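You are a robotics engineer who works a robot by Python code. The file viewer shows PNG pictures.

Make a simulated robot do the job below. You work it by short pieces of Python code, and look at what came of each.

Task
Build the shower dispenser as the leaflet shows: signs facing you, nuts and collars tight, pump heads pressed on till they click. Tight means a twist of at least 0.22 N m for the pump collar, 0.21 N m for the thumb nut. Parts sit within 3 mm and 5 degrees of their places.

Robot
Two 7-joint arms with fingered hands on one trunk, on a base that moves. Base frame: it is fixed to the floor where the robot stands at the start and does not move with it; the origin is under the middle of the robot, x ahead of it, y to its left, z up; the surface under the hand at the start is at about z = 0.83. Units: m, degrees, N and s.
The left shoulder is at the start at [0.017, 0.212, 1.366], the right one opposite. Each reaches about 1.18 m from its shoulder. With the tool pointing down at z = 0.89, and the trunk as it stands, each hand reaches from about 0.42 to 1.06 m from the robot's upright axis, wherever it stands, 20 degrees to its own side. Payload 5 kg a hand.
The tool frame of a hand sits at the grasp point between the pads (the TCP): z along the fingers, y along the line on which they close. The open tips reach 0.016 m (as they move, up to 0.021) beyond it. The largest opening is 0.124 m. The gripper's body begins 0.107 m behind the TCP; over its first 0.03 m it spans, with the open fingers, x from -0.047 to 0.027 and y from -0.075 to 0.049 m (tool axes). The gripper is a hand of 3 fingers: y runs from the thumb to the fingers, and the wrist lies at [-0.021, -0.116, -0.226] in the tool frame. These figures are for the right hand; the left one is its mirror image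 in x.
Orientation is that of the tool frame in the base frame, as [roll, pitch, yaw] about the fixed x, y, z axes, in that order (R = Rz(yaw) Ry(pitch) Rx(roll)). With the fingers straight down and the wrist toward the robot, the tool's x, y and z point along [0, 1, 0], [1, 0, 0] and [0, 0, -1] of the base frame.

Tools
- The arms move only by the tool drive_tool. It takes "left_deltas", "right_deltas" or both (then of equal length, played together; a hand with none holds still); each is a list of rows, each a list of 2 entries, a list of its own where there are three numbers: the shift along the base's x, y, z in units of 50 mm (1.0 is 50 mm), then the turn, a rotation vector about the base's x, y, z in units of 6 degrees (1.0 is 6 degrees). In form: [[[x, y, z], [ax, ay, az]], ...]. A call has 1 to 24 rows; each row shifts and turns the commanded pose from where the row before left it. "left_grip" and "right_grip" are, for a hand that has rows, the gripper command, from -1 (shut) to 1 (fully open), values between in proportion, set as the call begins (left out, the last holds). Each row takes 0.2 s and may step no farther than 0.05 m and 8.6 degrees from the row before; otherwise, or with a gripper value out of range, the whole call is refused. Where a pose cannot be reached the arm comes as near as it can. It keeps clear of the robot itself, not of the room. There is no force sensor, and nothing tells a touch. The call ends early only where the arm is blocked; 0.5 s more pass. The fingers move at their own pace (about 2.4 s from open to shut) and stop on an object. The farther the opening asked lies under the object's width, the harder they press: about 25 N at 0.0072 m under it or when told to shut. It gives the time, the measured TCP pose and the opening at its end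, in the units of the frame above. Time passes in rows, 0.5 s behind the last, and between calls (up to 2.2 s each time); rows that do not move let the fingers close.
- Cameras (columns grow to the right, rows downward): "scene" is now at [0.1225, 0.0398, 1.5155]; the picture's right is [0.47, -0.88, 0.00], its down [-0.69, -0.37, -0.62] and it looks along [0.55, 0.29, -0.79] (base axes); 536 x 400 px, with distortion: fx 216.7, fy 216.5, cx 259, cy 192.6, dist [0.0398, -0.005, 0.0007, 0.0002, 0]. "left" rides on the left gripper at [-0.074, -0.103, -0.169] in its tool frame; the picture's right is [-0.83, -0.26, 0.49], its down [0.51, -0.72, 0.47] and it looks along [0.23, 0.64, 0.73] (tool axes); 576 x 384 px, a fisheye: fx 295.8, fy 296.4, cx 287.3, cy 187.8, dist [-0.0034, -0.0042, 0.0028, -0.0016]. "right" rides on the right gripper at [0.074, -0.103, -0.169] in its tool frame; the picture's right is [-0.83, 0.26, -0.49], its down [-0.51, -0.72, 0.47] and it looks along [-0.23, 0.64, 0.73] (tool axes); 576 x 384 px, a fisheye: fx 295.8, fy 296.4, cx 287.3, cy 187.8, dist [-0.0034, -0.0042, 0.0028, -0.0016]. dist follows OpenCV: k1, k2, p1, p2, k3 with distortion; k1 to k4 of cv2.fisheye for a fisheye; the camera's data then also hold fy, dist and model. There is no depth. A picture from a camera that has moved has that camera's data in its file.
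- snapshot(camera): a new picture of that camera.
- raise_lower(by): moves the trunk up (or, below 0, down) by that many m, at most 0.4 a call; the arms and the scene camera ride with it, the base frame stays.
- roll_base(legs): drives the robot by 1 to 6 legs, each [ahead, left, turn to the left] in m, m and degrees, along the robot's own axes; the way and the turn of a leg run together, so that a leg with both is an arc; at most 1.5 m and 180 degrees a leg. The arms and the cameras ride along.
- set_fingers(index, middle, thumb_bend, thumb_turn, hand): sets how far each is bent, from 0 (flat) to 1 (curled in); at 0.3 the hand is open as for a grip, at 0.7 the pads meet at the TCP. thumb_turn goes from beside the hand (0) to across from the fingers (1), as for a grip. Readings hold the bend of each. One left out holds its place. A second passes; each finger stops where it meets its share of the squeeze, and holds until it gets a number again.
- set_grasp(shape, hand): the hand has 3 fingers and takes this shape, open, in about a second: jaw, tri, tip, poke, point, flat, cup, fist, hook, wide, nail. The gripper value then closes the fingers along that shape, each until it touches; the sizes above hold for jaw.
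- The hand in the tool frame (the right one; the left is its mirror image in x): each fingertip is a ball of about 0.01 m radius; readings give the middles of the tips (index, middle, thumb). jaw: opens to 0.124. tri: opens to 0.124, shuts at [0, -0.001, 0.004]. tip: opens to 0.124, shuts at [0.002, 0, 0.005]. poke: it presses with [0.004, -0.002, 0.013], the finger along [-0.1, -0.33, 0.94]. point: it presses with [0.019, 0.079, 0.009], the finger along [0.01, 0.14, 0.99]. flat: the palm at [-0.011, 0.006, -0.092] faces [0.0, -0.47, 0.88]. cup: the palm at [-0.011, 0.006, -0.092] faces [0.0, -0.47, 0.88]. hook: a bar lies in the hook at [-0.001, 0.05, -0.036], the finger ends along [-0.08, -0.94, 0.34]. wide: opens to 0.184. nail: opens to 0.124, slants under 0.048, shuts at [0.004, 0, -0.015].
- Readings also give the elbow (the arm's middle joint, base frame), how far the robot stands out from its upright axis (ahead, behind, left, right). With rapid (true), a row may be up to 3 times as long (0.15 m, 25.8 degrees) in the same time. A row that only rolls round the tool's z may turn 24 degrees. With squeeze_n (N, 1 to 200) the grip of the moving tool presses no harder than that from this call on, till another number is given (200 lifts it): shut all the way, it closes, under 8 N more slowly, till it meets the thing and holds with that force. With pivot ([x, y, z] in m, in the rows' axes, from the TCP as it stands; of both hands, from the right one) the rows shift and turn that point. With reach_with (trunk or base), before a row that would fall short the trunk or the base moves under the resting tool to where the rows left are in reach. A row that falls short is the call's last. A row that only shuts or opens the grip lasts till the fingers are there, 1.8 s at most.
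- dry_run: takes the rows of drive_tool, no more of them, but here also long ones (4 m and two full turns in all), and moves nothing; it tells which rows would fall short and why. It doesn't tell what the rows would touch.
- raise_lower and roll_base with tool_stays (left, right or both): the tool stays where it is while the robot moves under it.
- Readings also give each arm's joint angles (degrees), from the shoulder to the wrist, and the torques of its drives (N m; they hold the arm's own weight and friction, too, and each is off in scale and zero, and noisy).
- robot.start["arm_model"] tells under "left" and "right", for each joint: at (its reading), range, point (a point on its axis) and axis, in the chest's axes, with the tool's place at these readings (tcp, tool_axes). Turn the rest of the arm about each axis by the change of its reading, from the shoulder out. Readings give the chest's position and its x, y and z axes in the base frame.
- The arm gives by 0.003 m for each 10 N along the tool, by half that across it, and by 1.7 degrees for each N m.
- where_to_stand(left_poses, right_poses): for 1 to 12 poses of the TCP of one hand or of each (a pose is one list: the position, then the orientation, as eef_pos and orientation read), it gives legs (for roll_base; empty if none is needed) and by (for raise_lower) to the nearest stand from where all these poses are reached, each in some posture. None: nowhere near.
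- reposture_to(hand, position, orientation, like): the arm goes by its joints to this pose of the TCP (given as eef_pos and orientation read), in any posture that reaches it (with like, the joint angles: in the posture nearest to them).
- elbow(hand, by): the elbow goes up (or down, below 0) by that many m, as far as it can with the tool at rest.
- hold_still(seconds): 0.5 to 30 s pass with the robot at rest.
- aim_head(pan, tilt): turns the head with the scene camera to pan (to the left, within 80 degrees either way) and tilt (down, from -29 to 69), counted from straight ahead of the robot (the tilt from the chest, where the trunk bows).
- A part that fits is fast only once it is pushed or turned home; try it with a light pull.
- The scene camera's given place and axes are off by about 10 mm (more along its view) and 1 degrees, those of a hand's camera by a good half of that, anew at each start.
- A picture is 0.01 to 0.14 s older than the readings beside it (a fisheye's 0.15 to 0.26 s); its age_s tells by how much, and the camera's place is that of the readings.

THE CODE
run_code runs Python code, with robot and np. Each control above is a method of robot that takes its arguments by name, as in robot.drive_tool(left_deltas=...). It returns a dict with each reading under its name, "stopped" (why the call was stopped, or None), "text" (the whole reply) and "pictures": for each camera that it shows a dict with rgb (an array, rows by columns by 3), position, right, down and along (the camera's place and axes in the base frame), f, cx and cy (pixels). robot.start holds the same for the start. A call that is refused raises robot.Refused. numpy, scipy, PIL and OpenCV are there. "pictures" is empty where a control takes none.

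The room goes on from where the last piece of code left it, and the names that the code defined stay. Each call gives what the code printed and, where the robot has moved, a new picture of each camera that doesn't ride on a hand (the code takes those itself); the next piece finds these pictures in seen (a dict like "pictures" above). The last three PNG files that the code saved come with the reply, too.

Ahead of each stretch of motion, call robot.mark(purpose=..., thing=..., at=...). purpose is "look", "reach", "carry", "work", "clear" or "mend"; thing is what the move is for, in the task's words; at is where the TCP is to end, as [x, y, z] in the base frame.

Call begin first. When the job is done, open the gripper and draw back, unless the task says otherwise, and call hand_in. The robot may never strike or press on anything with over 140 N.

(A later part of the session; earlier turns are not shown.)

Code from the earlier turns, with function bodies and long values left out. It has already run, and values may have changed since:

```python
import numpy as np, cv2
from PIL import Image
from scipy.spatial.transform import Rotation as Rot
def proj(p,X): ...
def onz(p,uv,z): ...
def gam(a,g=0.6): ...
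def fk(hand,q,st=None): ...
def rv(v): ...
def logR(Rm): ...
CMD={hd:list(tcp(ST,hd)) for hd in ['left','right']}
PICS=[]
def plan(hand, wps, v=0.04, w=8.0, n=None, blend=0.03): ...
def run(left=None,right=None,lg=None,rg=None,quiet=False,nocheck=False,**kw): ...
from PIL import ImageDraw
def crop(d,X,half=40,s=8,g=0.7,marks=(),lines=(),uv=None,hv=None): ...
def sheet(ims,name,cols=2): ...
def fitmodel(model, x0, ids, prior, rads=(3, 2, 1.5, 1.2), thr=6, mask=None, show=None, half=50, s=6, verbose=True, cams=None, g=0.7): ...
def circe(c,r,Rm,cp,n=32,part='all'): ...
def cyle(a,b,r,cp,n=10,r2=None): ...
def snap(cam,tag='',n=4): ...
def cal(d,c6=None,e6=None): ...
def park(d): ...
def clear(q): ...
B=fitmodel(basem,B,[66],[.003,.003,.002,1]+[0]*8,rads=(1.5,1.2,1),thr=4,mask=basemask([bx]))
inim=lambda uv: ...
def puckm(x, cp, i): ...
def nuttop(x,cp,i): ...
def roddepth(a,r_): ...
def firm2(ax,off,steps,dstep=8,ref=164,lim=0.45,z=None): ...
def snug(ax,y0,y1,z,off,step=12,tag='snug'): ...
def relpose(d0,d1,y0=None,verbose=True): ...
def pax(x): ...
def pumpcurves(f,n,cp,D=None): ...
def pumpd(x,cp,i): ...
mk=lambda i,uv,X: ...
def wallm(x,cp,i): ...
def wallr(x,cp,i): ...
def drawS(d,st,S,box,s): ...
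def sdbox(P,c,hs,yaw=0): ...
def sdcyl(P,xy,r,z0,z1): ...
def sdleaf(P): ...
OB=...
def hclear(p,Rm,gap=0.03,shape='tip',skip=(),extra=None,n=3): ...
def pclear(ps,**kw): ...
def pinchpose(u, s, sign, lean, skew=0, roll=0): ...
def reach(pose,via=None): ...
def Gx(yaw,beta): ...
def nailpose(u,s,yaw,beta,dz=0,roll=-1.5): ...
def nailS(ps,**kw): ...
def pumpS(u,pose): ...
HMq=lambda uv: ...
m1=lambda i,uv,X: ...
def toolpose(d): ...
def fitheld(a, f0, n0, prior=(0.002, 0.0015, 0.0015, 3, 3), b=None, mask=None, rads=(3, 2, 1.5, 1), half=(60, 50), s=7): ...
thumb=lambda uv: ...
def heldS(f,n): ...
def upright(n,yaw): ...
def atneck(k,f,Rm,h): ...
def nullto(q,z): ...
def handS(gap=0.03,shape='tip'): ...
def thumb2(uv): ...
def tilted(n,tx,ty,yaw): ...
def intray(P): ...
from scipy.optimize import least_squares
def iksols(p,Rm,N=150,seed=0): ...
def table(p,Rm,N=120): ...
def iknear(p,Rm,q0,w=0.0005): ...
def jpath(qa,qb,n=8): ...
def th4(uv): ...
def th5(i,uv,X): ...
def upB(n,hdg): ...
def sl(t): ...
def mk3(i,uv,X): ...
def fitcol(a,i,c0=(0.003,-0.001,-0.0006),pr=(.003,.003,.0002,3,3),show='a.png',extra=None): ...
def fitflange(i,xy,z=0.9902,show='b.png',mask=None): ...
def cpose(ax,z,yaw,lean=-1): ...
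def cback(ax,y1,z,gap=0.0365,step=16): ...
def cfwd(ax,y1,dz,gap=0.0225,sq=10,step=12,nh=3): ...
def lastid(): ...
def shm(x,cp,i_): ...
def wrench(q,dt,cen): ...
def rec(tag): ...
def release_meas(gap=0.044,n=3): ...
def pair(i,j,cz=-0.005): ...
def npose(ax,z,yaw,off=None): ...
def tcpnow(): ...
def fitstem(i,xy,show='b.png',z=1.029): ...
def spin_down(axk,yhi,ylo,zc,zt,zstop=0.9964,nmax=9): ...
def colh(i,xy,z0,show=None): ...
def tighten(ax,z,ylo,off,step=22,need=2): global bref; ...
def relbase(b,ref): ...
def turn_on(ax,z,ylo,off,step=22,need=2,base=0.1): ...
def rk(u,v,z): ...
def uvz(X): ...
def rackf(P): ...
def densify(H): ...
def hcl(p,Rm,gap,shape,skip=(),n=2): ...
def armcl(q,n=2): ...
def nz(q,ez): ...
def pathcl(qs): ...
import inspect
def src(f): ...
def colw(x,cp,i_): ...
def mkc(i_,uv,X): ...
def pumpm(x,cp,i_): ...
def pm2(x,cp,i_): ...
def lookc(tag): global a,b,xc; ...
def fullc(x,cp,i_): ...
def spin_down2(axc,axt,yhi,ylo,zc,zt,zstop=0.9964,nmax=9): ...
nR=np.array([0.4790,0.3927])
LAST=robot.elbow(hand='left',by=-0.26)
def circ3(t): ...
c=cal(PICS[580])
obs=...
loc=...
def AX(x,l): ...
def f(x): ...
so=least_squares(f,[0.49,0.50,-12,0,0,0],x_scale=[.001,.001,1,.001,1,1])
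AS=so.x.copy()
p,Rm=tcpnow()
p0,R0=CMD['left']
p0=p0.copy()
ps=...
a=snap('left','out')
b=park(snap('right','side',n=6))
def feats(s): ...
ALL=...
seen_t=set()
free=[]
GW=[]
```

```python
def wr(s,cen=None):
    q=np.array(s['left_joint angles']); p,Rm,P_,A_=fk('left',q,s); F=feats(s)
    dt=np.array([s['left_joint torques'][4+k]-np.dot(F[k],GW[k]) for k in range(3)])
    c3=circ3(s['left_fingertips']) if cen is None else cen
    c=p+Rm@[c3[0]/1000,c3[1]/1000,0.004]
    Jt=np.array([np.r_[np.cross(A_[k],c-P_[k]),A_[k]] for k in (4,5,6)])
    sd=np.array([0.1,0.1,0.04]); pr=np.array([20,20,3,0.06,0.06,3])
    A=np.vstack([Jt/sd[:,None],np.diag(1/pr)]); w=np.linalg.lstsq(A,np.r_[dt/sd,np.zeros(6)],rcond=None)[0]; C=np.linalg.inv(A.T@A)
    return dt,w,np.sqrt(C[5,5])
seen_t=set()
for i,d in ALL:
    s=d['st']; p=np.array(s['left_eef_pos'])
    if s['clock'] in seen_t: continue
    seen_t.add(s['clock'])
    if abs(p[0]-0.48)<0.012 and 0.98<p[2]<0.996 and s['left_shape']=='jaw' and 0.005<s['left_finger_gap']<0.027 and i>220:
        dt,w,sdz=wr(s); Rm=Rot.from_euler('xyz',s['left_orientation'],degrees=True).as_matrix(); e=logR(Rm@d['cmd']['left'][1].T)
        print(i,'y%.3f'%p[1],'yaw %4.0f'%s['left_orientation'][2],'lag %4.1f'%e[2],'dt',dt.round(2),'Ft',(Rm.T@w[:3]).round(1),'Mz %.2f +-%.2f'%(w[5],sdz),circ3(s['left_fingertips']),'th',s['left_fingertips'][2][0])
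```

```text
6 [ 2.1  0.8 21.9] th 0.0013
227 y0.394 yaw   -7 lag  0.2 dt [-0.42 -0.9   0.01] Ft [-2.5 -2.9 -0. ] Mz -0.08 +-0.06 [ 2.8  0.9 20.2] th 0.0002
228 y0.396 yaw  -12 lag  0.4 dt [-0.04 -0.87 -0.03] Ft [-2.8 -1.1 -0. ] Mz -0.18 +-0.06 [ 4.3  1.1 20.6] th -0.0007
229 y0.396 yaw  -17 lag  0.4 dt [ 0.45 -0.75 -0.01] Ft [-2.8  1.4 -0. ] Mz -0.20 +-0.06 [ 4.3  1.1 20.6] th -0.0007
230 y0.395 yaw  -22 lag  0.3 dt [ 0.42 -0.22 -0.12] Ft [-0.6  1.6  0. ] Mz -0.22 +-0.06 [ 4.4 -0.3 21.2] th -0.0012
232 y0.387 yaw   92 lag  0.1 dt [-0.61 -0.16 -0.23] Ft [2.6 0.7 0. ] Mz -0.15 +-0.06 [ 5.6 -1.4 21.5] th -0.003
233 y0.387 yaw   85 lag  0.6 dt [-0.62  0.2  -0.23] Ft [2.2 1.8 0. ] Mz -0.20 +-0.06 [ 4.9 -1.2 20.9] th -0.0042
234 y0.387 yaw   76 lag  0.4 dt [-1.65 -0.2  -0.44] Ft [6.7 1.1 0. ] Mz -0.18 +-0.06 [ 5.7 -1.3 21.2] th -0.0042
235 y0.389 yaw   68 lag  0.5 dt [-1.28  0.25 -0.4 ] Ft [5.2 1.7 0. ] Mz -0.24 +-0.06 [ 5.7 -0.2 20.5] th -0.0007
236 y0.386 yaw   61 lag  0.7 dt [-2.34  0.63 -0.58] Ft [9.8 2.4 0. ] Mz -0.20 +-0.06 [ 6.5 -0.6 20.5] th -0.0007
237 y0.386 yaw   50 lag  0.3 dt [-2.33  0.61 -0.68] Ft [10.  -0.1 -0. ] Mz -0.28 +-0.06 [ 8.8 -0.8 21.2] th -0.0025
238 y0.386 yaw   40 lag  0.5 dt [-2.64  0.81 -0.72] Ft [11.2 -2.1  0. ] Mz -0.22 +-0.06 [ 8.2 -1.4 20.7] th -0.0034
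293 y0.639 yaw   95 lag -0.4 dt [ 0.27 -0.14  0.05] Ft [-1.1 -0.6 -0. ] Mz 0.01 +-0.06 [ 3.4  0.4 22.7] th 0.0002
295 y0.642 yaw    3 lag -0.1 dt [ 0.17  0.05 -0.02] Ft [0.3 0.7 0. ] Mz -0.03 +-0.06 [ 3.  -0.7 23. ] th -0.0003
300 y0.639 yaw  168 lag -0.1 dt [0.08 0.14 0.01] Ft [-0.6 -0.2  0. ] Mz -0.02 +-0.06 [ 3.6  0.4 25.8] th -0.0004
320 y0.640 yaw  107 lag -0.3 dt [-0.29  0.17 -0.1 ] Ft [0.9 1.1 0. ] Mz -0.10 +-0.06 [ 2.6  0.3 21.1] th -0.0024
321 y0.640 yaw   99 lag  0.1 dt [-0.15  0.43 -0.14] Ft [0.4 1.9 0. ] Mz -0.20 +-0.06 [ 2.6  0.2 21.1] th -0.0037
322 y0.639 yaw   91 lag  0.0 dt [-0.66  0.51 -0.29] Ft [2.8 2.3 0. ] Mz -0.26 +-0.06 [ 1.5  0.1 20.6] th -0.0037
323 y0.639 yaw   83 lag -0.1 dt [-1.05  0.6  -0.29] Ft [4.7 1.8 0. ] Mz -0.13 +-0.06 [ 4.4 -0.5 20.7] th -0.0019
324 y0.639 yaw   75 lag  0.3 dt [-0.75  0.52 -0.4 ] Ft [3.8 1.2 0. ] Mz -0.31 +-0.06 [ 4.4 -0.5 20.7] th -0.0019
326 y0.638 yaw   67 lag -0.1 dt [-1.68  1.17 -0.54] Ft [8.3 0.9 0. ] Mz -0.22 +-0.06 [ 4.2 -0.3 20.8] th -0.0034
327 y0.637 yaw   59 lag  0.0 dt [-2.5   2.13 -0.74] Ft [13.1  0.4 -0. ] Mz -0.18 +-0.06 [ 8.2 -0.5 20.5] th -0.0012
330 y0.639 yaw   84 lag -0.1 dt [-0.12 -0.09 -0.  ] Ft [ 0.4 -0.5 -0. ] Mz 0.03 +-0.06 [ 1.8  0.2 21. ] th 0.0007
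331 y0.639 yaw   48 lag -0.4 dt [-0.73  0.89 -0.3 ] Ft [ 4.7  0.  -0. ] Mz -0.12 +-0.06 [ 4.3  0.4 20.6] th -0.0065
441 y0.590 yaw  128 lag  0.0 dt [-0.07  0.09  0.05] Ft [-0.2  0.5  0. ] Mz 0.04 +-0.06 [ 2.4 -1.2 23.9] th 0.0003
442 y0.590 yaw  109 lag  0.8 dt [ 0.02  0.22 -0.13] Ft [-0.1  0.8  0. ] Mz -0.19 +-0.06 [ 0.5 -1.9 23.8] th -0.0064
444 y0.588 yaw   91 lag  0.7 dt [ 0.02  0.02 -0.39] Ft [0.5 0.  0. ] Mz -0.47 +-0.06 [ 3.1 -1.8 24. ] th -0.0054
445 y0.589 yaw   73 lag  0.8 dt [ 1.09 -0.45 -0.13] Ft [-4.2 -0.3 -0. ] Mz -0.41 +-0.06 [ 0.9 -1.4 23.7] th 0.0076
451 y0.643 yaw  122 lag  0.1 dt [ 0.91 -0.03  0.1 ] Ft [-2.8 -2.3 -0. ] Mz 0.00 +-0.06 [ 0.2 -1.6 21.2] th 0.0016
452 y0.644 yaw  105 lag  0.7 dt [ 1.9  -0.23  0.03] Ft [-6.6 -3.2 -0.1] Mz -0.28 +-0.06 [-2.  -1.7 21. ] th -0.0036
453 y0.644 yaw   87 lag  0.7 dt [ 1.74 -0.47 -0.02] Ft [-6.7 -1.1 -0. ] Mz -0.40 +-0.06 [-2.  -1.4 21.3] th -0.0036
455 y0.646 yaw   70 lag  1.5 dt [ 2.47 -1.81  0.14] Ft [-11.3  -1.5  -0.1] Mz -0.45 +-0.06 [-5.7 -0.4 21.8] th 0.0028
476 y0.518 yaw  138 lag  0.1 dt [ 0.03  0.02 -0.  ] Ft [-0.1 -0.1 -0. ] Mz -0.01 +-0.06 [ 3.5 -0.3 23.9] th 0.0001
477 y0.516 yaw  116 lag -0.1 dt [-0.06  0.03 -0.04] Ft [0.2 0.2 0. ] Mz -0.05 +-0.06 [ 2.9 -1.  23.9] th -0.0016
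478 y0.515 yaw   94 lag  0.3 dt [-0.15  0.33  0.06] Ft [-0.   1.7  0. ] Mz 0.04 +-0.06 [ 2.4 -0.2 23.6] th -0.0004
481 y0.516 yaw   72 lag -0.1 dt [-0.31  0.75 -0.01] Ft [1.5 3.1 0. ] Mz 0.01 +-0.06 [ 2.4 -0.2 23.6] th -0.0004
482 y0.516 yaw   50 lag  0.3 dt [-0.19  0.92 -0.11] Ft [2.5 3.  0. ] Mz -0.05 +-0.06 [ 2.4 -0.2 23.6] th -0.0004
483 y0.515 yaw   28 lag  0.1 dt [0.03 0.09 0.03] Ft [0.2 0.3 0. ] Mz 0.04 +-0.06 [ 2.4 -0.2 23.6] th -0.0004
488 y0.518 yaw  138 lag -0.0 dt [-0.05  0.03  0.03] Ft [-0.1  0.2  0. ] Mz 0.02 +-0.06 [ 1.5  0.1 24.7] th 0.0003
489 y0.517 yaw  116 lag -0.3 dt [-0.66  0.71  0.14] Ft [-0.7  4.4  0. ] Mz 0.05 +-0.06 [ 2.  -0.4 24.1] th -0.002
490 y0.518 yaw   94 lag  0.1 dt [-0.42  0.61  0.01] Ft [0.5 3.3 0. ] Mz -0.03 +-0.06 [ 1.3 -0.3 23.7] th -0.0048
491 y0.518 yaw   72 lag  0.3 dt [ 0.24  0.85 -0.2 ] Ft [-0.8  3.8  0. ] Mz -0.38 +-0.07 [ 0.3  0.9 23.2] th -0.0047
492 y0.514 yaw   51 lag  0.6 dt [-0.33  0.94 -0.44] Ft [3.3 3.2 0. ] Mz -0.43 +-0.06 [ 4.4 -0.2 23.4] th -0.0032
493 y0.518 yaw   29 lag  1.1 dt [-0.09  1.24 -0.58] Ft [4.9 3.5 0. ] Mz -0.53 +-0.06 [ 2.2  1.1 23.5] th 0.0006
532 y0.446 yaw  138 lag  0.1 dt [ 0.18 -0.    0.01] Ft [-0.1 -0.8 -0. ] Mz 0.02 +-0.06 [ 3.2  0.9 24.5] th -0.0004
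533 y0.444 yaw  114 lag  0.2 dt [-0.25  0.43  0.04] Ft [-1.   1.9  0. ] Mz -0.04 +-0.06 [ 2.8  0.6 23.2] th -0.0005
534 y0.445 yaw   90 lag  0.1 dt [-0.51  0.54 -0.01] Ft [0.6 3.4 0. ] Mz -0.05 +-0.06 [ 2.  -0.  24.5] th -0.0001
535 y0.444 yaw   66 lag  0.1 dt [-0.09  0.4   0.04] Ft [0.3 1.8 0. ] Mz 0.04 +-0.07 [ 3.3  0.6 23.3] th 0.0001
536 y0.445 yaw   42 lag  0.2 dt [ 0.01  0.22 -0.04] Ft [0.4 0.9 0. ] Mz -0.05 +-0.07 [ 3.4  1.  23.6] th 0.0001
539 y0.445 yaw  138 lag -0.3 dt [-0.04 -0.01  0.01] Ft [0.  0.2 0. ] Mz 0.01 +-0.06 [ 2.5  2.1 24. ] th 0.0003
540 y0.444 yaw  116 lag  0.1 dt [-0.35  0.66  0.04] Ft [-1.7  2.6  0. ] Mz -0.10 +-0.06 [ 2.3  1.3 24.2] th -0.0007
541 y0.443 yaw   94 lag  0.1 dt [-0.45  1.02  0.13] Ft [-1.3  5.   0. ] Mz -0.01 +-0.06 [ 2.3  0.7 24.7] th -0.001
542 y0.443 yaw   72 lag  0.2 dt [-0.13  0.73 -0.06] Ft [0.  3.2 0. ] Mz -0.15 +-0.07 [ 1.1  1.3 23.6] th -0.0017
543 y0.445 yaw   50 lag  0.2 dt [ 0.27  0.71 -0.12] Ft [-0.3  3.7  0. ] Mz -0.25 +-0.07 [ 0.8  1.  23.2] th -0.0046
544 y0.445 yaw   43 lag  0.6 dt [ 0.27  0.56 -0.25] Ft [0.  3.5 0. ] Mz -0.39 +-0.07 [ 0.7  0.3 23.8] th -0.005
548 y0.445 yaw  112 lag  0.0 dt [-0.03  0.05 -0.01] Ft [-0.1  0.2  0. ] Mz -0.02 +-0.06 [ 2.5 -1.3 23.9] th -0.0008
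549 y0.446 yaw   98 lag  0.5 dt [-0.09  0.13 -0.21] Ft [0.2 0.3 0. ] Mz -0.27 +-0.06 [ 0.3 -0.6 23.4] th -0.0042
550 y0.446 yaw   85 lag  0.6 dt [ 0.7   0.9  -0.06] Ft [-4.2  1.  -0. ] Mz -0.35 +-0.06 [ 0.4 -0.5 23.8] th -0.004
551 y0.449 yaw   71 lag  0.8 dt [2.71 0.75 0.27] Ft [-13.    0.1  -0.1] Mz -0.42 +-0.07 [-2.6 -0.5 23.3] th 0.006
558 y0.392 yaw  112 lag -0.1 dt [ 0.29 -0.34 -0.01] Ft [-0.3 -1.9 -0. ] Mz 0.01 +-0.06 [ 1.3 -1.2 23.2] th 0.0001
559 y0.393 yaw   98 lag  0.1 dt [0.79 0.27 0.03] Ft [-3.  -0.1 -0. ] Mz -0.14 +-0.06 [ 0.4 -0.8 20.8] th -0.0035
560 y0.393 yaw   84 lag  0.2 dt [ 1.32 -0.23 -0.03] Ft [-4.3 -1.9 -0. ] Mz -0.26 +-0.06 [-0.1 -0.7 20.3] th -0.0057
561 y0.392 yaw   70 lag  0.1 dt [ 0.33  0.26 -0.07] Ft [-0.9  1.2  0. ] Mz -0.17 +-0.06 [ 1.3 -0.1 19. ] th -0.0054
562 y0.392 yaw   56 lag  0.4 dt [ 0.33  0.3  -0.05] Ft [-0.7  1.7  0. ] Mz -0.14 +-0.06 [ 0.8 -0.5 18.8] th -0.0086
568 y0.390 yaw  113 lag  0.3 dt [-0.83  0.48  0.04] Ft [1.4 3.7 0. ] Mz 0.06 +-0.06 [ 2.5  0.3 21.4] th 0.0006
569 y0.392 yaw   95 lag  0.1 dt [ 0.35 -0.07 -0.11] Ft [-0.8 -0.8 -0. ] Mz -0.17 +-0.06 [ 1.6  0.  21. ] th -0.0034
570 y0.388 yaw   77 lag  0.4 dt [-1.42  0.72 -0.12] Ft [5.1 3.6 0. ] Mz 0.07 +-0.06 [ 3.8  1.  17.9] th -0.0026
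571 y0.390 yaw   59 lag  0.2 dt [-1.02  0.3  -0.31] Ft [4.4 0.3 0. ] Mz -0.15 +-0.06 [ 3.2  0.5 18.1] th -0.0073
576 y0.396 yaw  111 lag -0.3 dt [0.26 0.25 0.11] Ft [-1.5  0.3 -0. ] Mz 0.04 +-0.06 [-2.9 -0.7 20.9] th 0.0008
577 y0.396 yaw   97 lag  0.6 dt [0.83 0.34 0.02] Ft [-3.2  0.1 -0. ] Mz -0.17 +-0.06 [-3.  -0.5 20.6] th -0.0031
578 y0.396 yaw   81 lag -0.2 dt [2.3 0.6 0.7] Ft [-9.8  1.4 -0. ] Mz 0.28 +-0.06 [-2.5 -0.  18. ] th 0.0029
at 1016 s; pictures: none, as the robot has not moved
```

```python
def tipcirc(d):
    s=d['st']; p=np.array(s['left_eef_pos']); Rm=Rot.from_euler('xyz',s['left_orientation'],degrees=True).as_matrix(); cp=cal(d)['position']; L=[]
    for t in s['left_fingertips']:
        c=p+Rm@np.array(t)+[-0.0012,0,-0.0013]; u=np.cross(c-cp,[0,0,1]); u/=np.linalg.norm(u)
        L.append([c+0.0095*(np.cos(a_)*u+np.sin(a_)*np.array([0,0,1])) for a_ in np.linspace(0,2*np.pi,30)])
    return L
ims=[crop(PICS[i],np.r_[nR,0.987],15,20,lines=tipcirc(PICS[i])) for i in (569,570,571,574,577,578)]
sheet(ims,'a.png',cols=3)
ims=[]
for i,c in ((449,(0.4805,0.6428)),(457,(0.4805,0.6428)),(556,nR),(566,nR),(573,nR),(231,nR)):
    x=fitmodel(puckm,np.r_[c,0.987,0.0134,0.0105,0.0028],[i],(.003,.003,.003,.00001,.0002,.0002),rads=(3,2,1.5,1),thr=3,mask=lambda i,uv,X:(uv[:,1]<262)&(uv[:,0]>256),verbose=False,show=True,half=30,s=10); ims+=fitmodel.ims
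    tp,Rt=toolpose(PICS[i]); print(i,x[:3].round(4),(Rt.T@(x[:3]-tp)).round(4))
sheet(ims,'b.png',cols=3)
```

```text
449 [0.4804 0.6425 0.9876] [ 0.0002 -0.002  -0.0008]
457 [0.48   0.6421 0.989 ] [ 0.0004 -0.0016 -0.002 ]
556 [0.4787 0.3911 0.9882] [ 0.0006 -0.0026 -0.    ]
566 [0.4784 0.3927 0.9863] [ 0.002   0.0008 -0.0002]
573 [0.4785 0.3925 0.9878] [ 0.001  -0.0004 -0.0016]
231 [0.4769 0.3915 0.9875] [ 0.0039 -0.0017  0.0011]
at 1016 s; pictures: a.png, b.png
```

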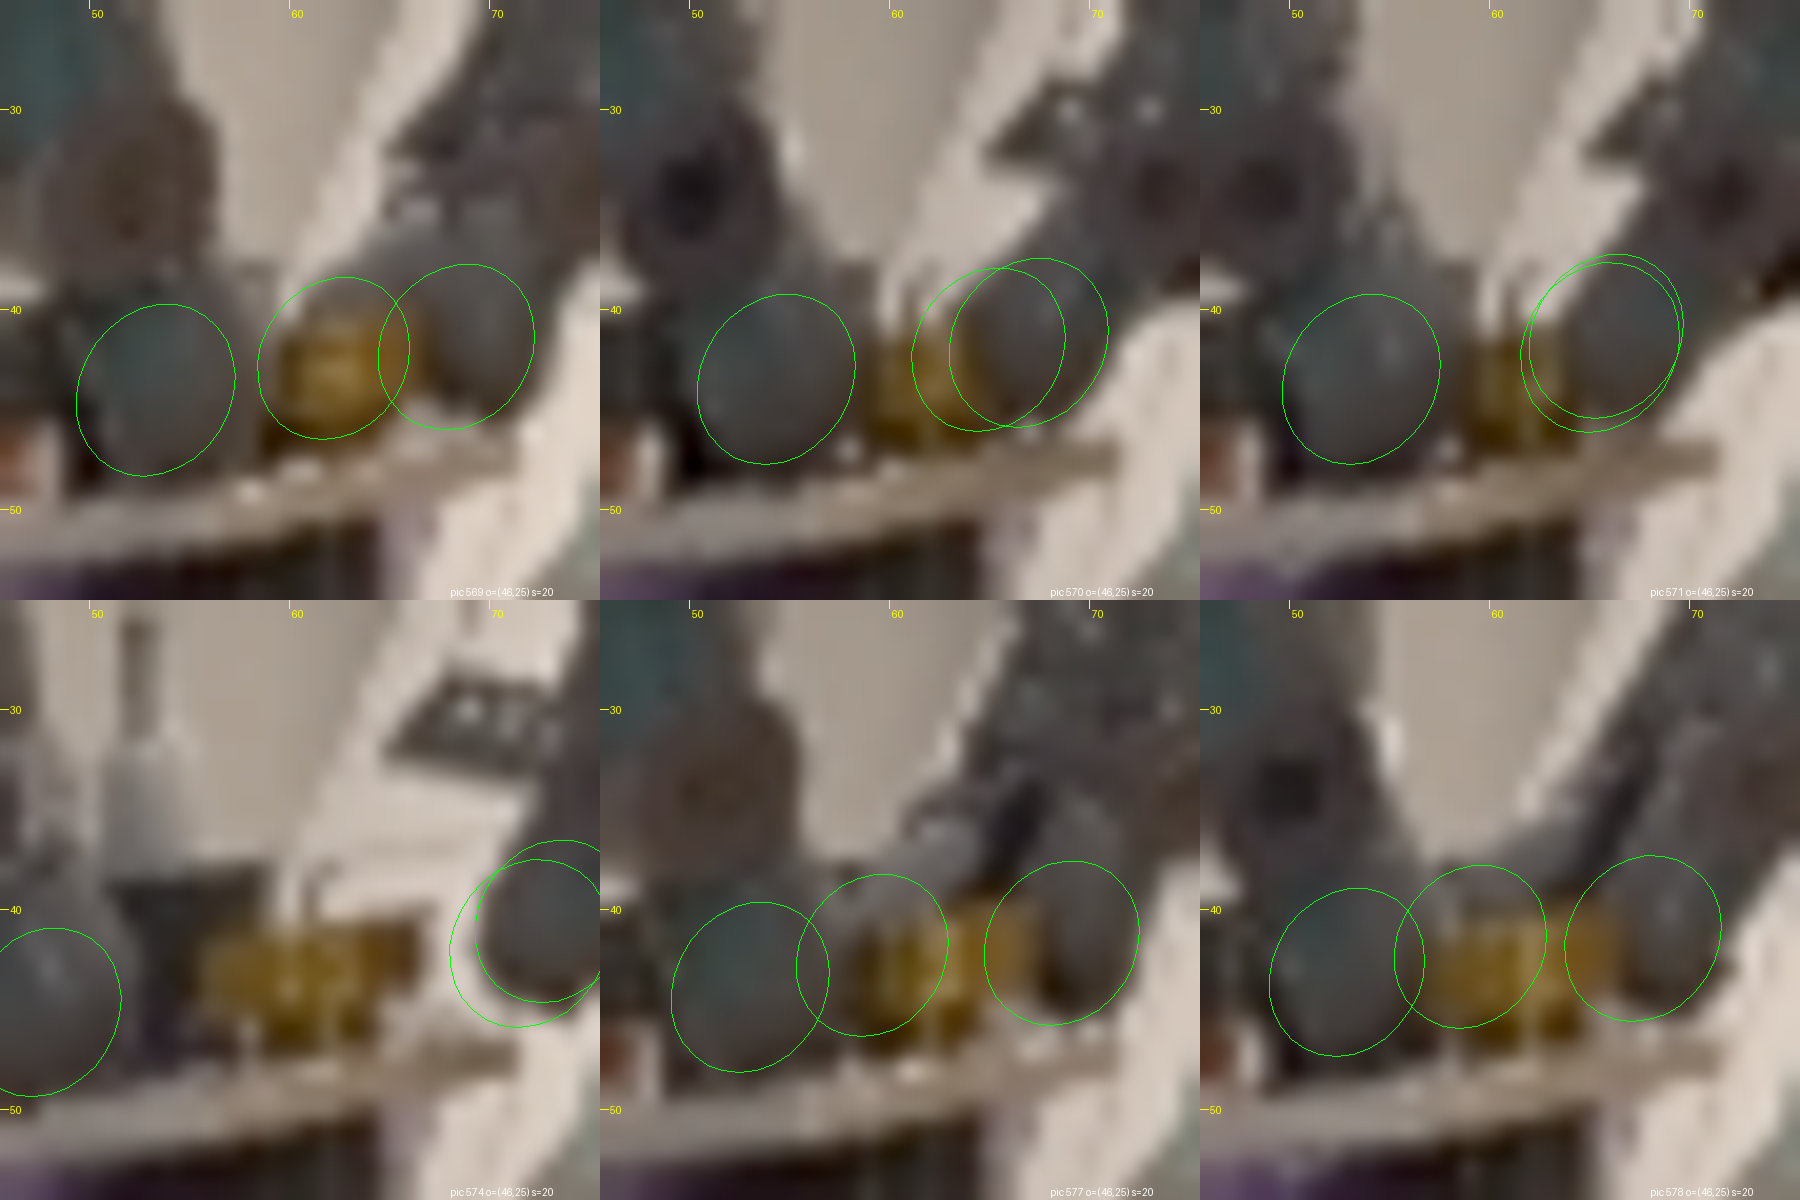

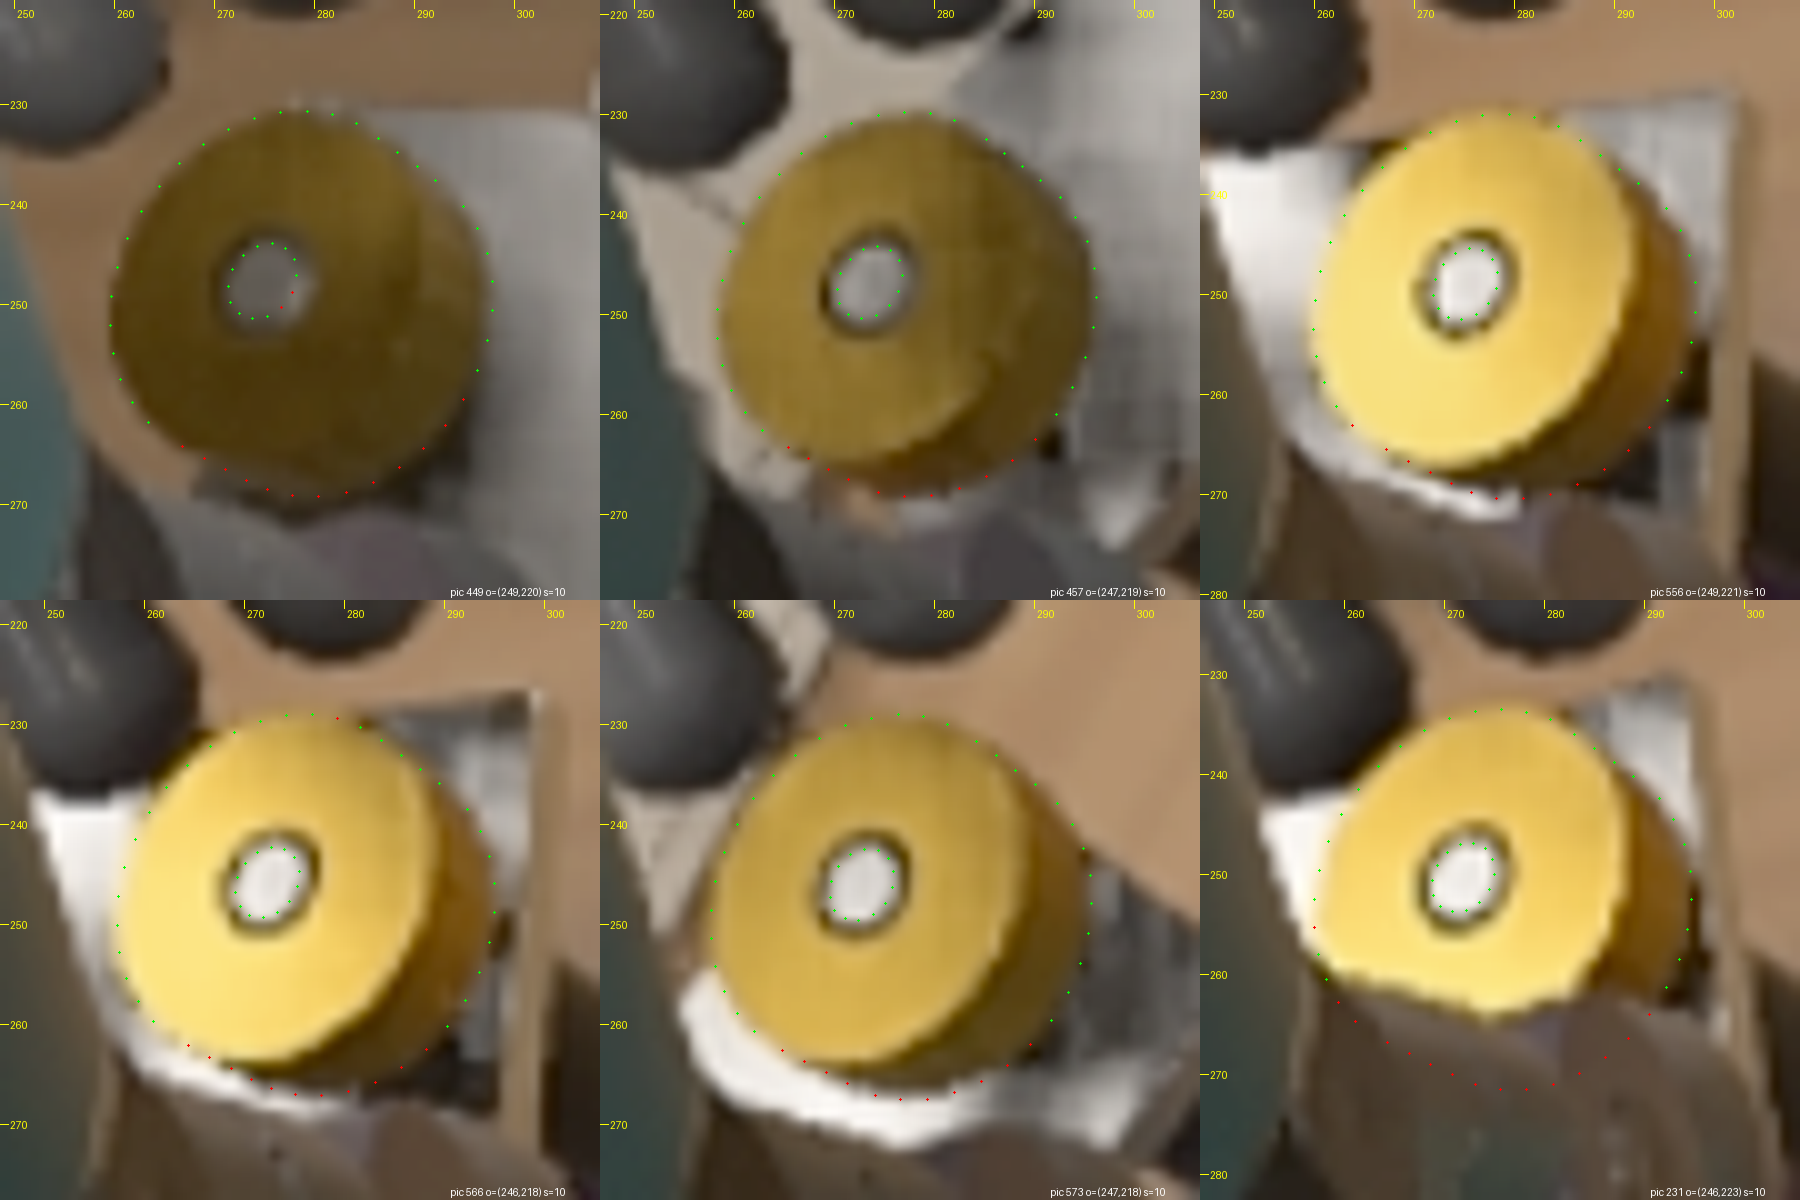

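```python
rows=[]
for i in (558,559,560,561,562,568,569,570,571,576,577,578):
    s=PICS[i]['st']; p=np.array(s['left_eef_pos']); Rm=Rot.from_euler('xyz',s['left_orientation'],degrees=True).as_matrix()
    o=[]
    for k,t in enumerate(s['left_fingertips']):
        v=(p+Rm@np.array(t))[:2]-np.array([0.4790,0.3925]); o.append((np.degrees(np.arctan2(v[1],v[0]))%360,np.linalg.norm(v)*1000)); rows.append((o[-1][0],o[-1][1],k,i))
    print(i,round(s['left_orientation'][2]),' | '.join('%4.0f %.1f'%a_ for a_ in o),s['left_bend'],s['left_finger_gap'])
im=Image.new('RGB',(1500,500),'white'); dr=ImageDraw.Draw(im)
for r_ in range(16,26): dr.line([(0,500-(r_-15)*45),(1500,500-(r_-15)*45)],fill=(220,220,220)); dr.text((0,500-(r_-15)*45),str(r_),fill='black')
for a_ in range(0,360,30): dr.text((30+a_*4,485),str((a_-90)),fill='black')
for a_,r_,k,i in rows:
    x_,y_=30+((a_+90)%360)*4,500-(r_-15)*45; dr.ellipse([x_-4,y_-4,x_+4,y_+4],fill=['red','green','blue'][k]); dr.text((x_+5,y_),str(i),fill='black')
im.save('a.png')
```

```text
558 112  356 23.5 |   62 23.1 |  206 23.1 [0.63, 0.66, 0.61, 1.0] 0.0216
559 98  345 21.5 |   56 21.9 |  198 19.8 [0.65, 0.68, 0.63, 1.0] 0.018
560 84  338 20.2 |   46 21.2 |  188 19.8 [0.64, 0.69, 0.63, 0.99] 0.0168
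561 70  312 19.0 |   31 20.0 |  179 18.3 [0.67, 0.7, 0.64, 0.99] 0.0151
562 56  298 19.0 |   19 19.3 |  176 18.4 [0.66, 0.7, 0.64, 0.98] 0.0142
568 113  349 19.6 |   68 20.6 |  206 23.0 [0.65, 0.66, 0.64, 1.0] 0.0186
569 95  338 19.3 |   52 20.5 |  196 22.4 [0.64, 0.67, 0.64, 1.0] 0.018
570 77  301 18.9 |   24 17.2 |  192 18.3 [0.7, 0.68, 0.65, 1.0] 0.0178
571 59  288 17.9 |   15 17.5 |  184 18.7 [0.68, 0.69, 0.66, 0.99] 0.0144
576 111    3 20.1 |   79 21.1 |  189 21.7 [0.63, 0.69, 0.62, 1.0] 0.018
577 97  349 20.6 |   74 21.0 |  186 20.6 [0.63, 0.71, 0.63, 1.0] 0.0149
578 81  337 17.7 |   75 19.2 |  150 18.4 [0.65, 0.72, 0.64, 1.0] 0.0099
at 1016 s; pictures: a.png
```

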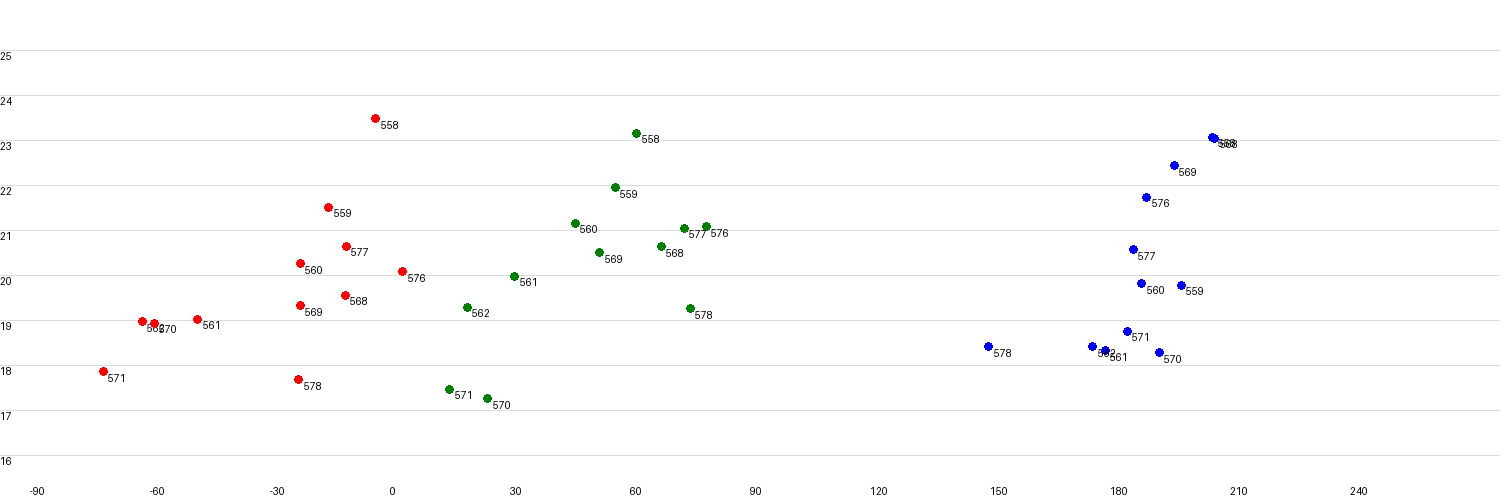

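```python
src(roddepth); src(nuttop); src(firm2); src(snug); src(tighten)
ims=[]
for i,c in ((231,nR),(240,nR),(516,nR),(546,nR),(553,nR),(556,nR),(564,nR),(566,nR),(573,nR),(580,(0.4641,0.3766)),(449,(0.4805,0.6428)),(457,(0.4805,0.6428))):
    ims.append(crop(PICS[i],np.r_[c,0.987],10,22,g=1.0))
sheet(ims,'a.png',cols=4)
```

```text
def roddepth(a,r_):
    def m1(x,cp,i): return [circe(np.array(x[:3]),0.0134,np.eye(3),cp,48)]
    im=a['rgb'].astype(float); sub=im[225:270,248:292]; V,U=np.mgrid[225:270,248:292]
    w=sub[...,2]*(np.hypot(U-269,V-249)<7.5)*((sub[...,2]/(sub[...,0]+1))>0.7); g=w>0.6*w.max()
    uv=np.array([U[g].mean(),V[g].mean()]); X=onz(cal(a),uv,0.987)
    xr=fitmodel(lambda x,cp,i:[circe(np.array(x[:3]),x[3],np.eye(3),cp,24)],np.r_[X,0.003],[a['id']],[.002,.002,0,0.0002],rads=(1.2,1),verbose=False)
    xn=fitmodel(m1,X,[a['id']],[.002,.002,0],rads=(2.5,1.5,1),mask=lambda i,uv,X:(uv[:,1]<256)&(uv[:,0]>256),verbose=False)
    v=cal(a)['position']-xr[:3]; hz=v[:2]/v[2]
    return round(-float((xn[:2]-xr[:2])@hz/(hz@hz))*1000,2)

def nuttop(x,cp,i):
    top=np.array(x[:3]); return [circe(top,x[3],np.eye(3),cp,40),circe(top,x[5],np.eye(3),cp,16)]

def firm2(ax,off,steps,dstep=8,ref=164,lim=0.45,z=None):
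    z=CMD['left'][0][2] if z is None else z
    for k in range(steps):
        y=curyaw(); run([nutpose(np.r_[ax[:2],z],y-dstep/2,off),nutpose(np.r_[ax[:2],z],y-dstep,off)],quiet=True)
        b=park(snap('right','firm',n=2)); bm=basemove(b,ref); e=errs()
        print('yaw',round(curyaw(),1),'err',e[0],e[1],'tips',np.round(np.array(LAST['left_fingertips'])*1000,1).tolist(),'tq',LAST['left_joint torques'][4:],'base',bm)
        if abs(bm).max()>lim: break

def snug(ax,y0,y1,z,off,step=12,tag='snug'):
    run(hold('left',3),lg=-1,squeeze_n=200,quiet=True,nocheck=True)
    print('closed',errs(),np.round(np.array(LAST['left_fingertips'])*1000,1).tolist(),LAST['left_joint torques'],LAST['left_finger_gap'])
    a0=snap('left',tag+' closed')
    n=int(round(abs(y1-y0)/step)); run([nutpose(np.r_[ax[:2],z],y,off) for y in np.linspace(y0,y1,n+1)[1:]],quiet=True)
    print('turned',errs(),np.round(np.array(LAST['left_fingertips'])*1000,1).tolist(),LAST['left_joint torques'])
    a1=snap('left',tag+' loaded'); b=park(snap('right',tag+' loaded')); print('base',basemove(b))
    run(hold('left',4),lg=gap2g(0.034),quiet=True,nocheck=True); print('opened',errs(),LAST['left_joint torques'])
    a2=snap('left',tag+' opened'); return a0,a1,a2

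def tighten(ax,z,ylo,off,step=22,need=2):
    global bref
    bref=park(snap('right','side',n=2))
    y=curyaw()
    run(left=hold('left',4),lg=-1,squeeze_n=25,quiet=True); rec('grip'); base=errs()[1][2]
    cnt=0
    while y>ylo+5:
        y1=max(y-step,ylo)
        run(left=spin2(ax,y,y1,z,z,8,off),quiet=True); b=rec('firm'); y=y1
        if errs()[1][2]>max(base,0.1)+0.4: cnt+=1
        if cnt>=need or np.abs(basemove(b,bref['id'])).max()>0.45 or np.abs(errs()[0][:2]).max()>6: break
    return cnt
at 1016 s; pictures: a.png
```

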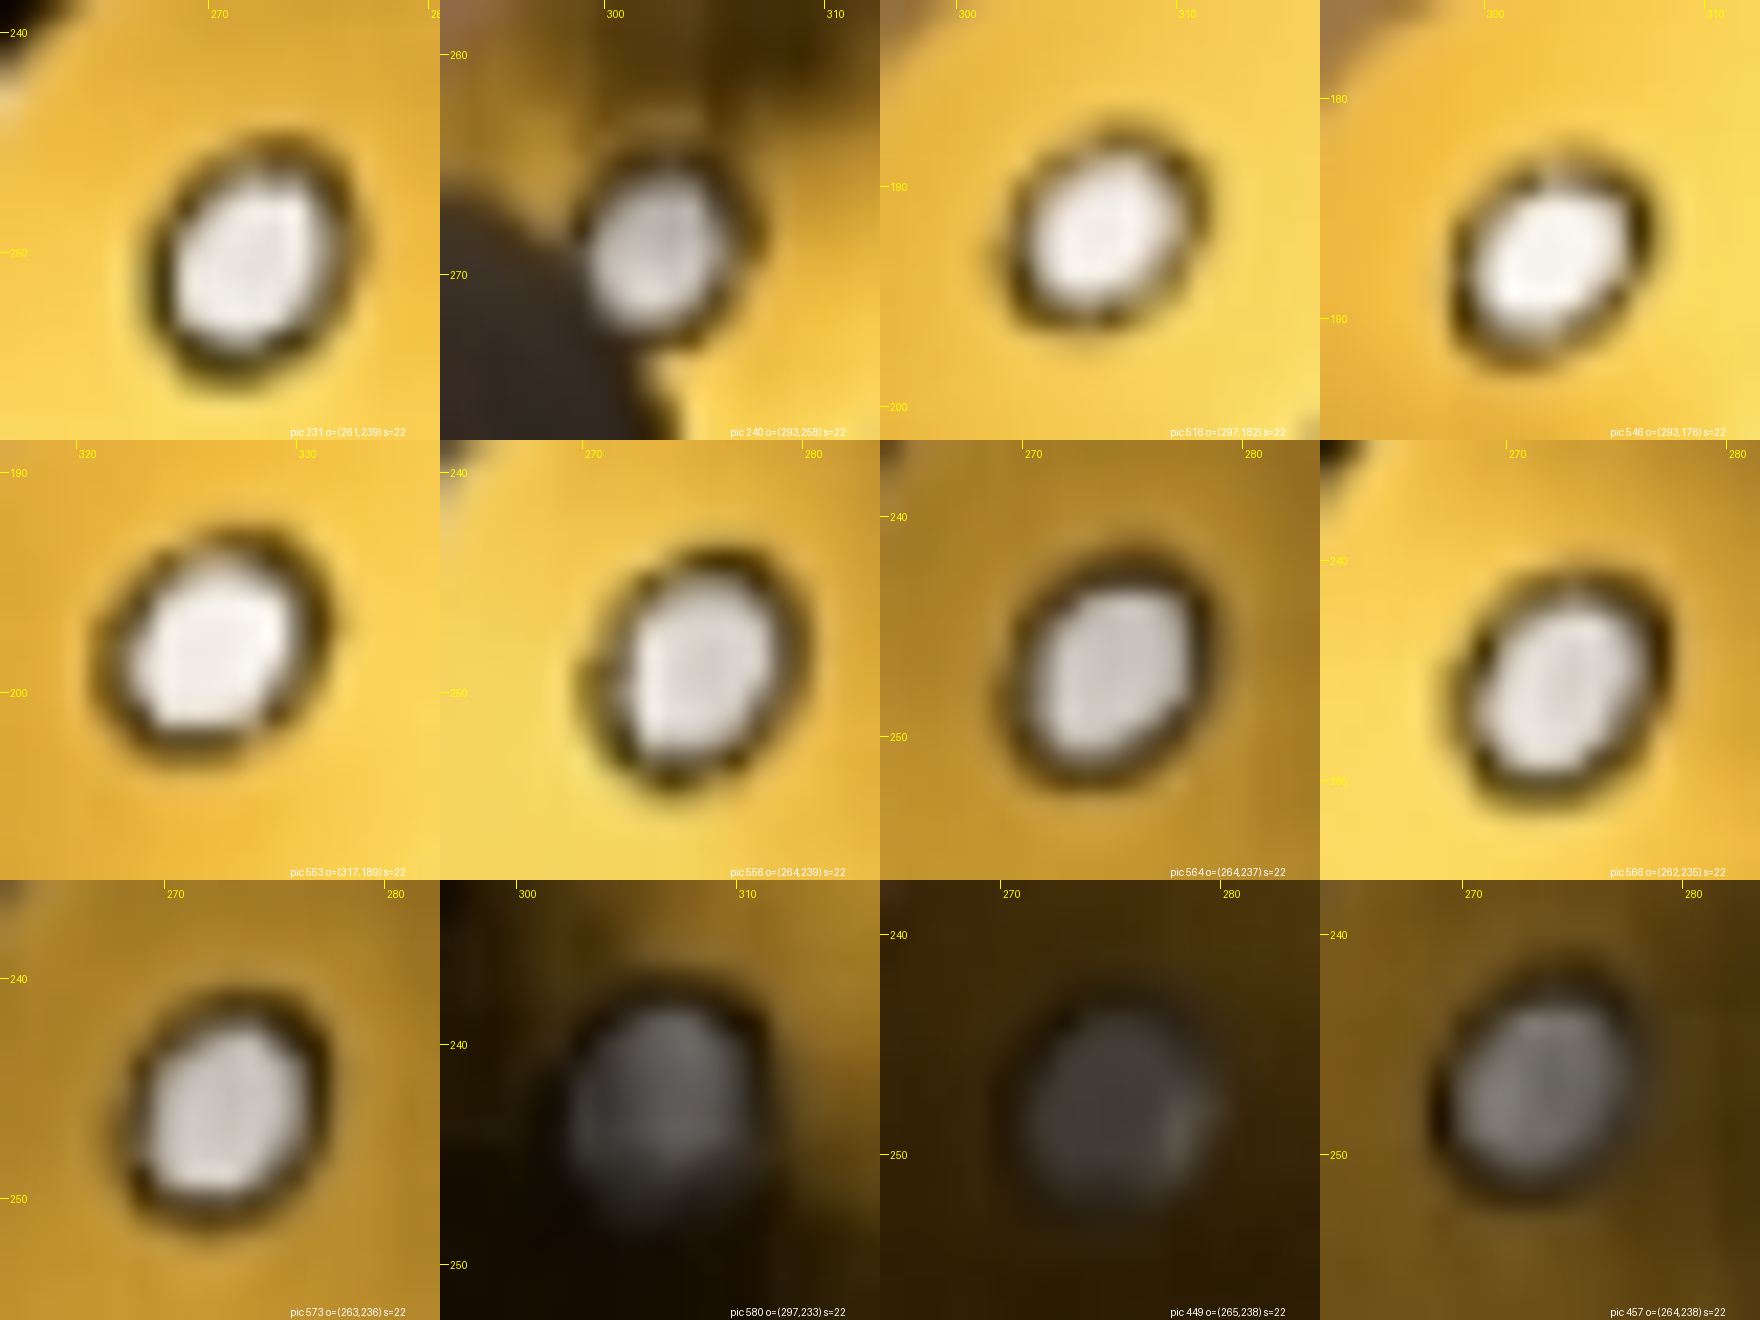

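```python
I3=np.eye(3)
def asm2(x,cp,i):
    Rz=rv([0,0,x[2]]); W=lambda l:np.r_[x[0],x[1],x[3]]+Rz@np.array(l,float)
    L=[]
    for k in (-1,0,1):
        L+=[circe(W((0,k*0.072,1.029)),0.0034,I3,cp,14),circe(W((0,k*0.072,0.994)),0.0166,I3,cp,28,'near')]+cyle(W((0,k*0.072,1.0127)),W((0,k*0.072,0.996)),0.0066,cp,n=3)
    for k in (-1,1):
        L+=[circe(W((0,k*0.1251,0.987)),0.0134,I3,cp,28,'far'),circe(W((0,k*0.1251,0.987)),0.0028,I3,cp,10)]
    return L
def hmask(i,uv,X):
    P=np.array([(0,170),(60,150),(150,108),(205,100),(222,125),(272,180),(295,215),(302,245),(285,258),(272,275),(240,290),(200,280),(165,255),(140,250),(110,290),(60,355),(30,384),(0,384)],np.float32)
    return inim(uv)&np.array([cv2.pointPolygonTest(P,(float(u),float(v)),False)<0 for u,v in uv])
x=fitmodel(asm2,np.r_[AS[:3],0],[583],[.002,.002,1,.001],mask=hmask,rads=(3,2,1.5,1),thr=3,show='a.png',half=(130,80),s=7)
A2=x.copy()
def Wd(l,x=None):
    x=A2 if x is None else x
    return np.r_[x[0],x[1],0]+rv([0,0,x[2]])@np.array(l,float)
print(Wd((0,-0.1251,0.987)))
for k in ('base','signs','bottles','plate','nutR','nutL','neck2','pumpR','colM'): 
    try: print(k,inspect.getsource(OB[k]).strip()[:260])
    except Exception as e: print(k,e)
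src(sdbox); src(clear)
```

```text
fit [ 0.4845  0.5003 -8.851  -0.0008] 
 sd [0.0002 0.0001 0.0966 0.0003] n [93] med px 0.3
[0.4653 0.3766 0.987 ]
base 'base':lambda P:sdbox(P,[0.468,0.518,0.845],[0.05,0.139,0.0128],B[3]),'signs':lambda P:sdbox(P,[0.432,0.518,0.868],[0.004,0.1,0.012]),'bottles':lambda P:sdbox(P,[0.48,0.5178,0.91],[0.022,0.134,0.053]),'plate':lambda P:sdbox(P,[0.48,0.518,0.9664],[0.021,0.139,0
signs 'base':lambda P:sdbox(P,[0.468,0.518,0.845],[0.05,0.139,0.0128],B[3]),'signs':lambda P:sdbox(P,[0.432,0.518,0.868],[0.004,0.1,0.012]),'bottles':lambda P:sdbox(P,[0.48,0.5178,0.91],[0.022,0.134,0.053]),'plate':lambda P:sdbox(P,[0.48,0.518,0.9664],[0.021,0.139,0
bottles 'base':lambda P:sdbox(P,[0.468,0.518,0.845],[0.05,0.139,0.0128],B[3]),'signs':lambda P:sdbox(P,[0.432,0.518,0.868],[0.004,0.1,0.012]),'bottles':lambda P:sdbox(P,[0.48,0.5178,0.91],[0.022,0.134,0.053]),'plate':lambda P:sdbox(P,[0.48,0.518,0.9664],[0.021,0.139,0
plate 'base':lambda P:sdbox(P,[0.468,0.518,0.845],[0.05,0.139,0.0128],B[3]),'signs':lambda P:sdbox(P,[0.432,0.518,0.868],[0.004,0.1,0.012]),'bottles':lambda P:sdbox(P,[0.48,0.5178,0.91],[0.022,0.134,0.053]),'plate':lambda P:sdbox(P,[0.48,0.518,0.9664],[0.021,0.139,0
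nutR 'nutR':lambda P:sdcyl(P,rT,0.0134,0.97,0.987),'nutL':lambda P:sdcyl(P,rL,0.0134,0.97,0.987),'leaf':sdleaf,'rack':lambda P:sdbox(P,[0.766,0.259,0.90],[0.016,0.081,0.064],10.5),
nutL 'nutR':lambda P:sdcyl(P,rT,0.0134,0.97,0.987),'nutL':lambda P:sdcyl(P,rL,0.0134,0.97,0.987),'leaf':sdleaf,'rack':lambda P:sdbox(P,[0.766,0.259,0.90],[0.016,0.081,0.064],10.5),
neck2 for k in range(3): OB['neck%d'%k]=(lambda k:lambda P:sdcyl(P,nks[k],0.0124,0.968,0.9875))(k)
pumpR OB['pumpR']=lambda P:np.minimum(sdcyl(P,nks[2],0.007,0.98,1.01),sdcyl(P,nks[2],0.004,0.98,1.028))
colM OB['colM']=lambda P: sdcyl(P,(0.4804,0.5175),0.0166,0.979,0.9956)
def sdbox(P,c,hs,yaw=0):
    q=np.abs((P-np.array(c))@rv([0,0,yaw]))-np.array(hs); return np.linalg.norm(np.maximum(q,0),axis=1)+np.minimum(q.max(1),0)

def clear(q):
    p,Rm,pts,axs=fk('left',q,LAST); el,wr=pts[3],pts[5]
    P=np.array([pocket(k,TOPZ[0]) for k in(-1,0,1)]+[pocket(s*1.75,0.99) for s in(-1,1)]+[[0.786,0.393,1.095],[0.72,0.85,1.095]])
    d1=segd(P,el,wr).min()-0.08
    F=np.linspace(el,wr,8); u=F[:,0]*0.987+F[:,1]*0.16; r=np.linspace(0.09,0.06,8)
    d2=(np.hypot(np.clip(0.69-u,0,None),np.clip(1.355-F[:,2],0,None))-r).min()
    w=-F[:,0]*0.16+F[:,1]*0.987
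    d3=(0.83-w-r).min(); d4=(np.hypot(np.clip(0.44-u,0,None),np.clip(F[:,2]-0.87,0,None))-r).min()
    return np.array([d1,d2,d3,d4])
at 1016 s; pictures: a.png
```

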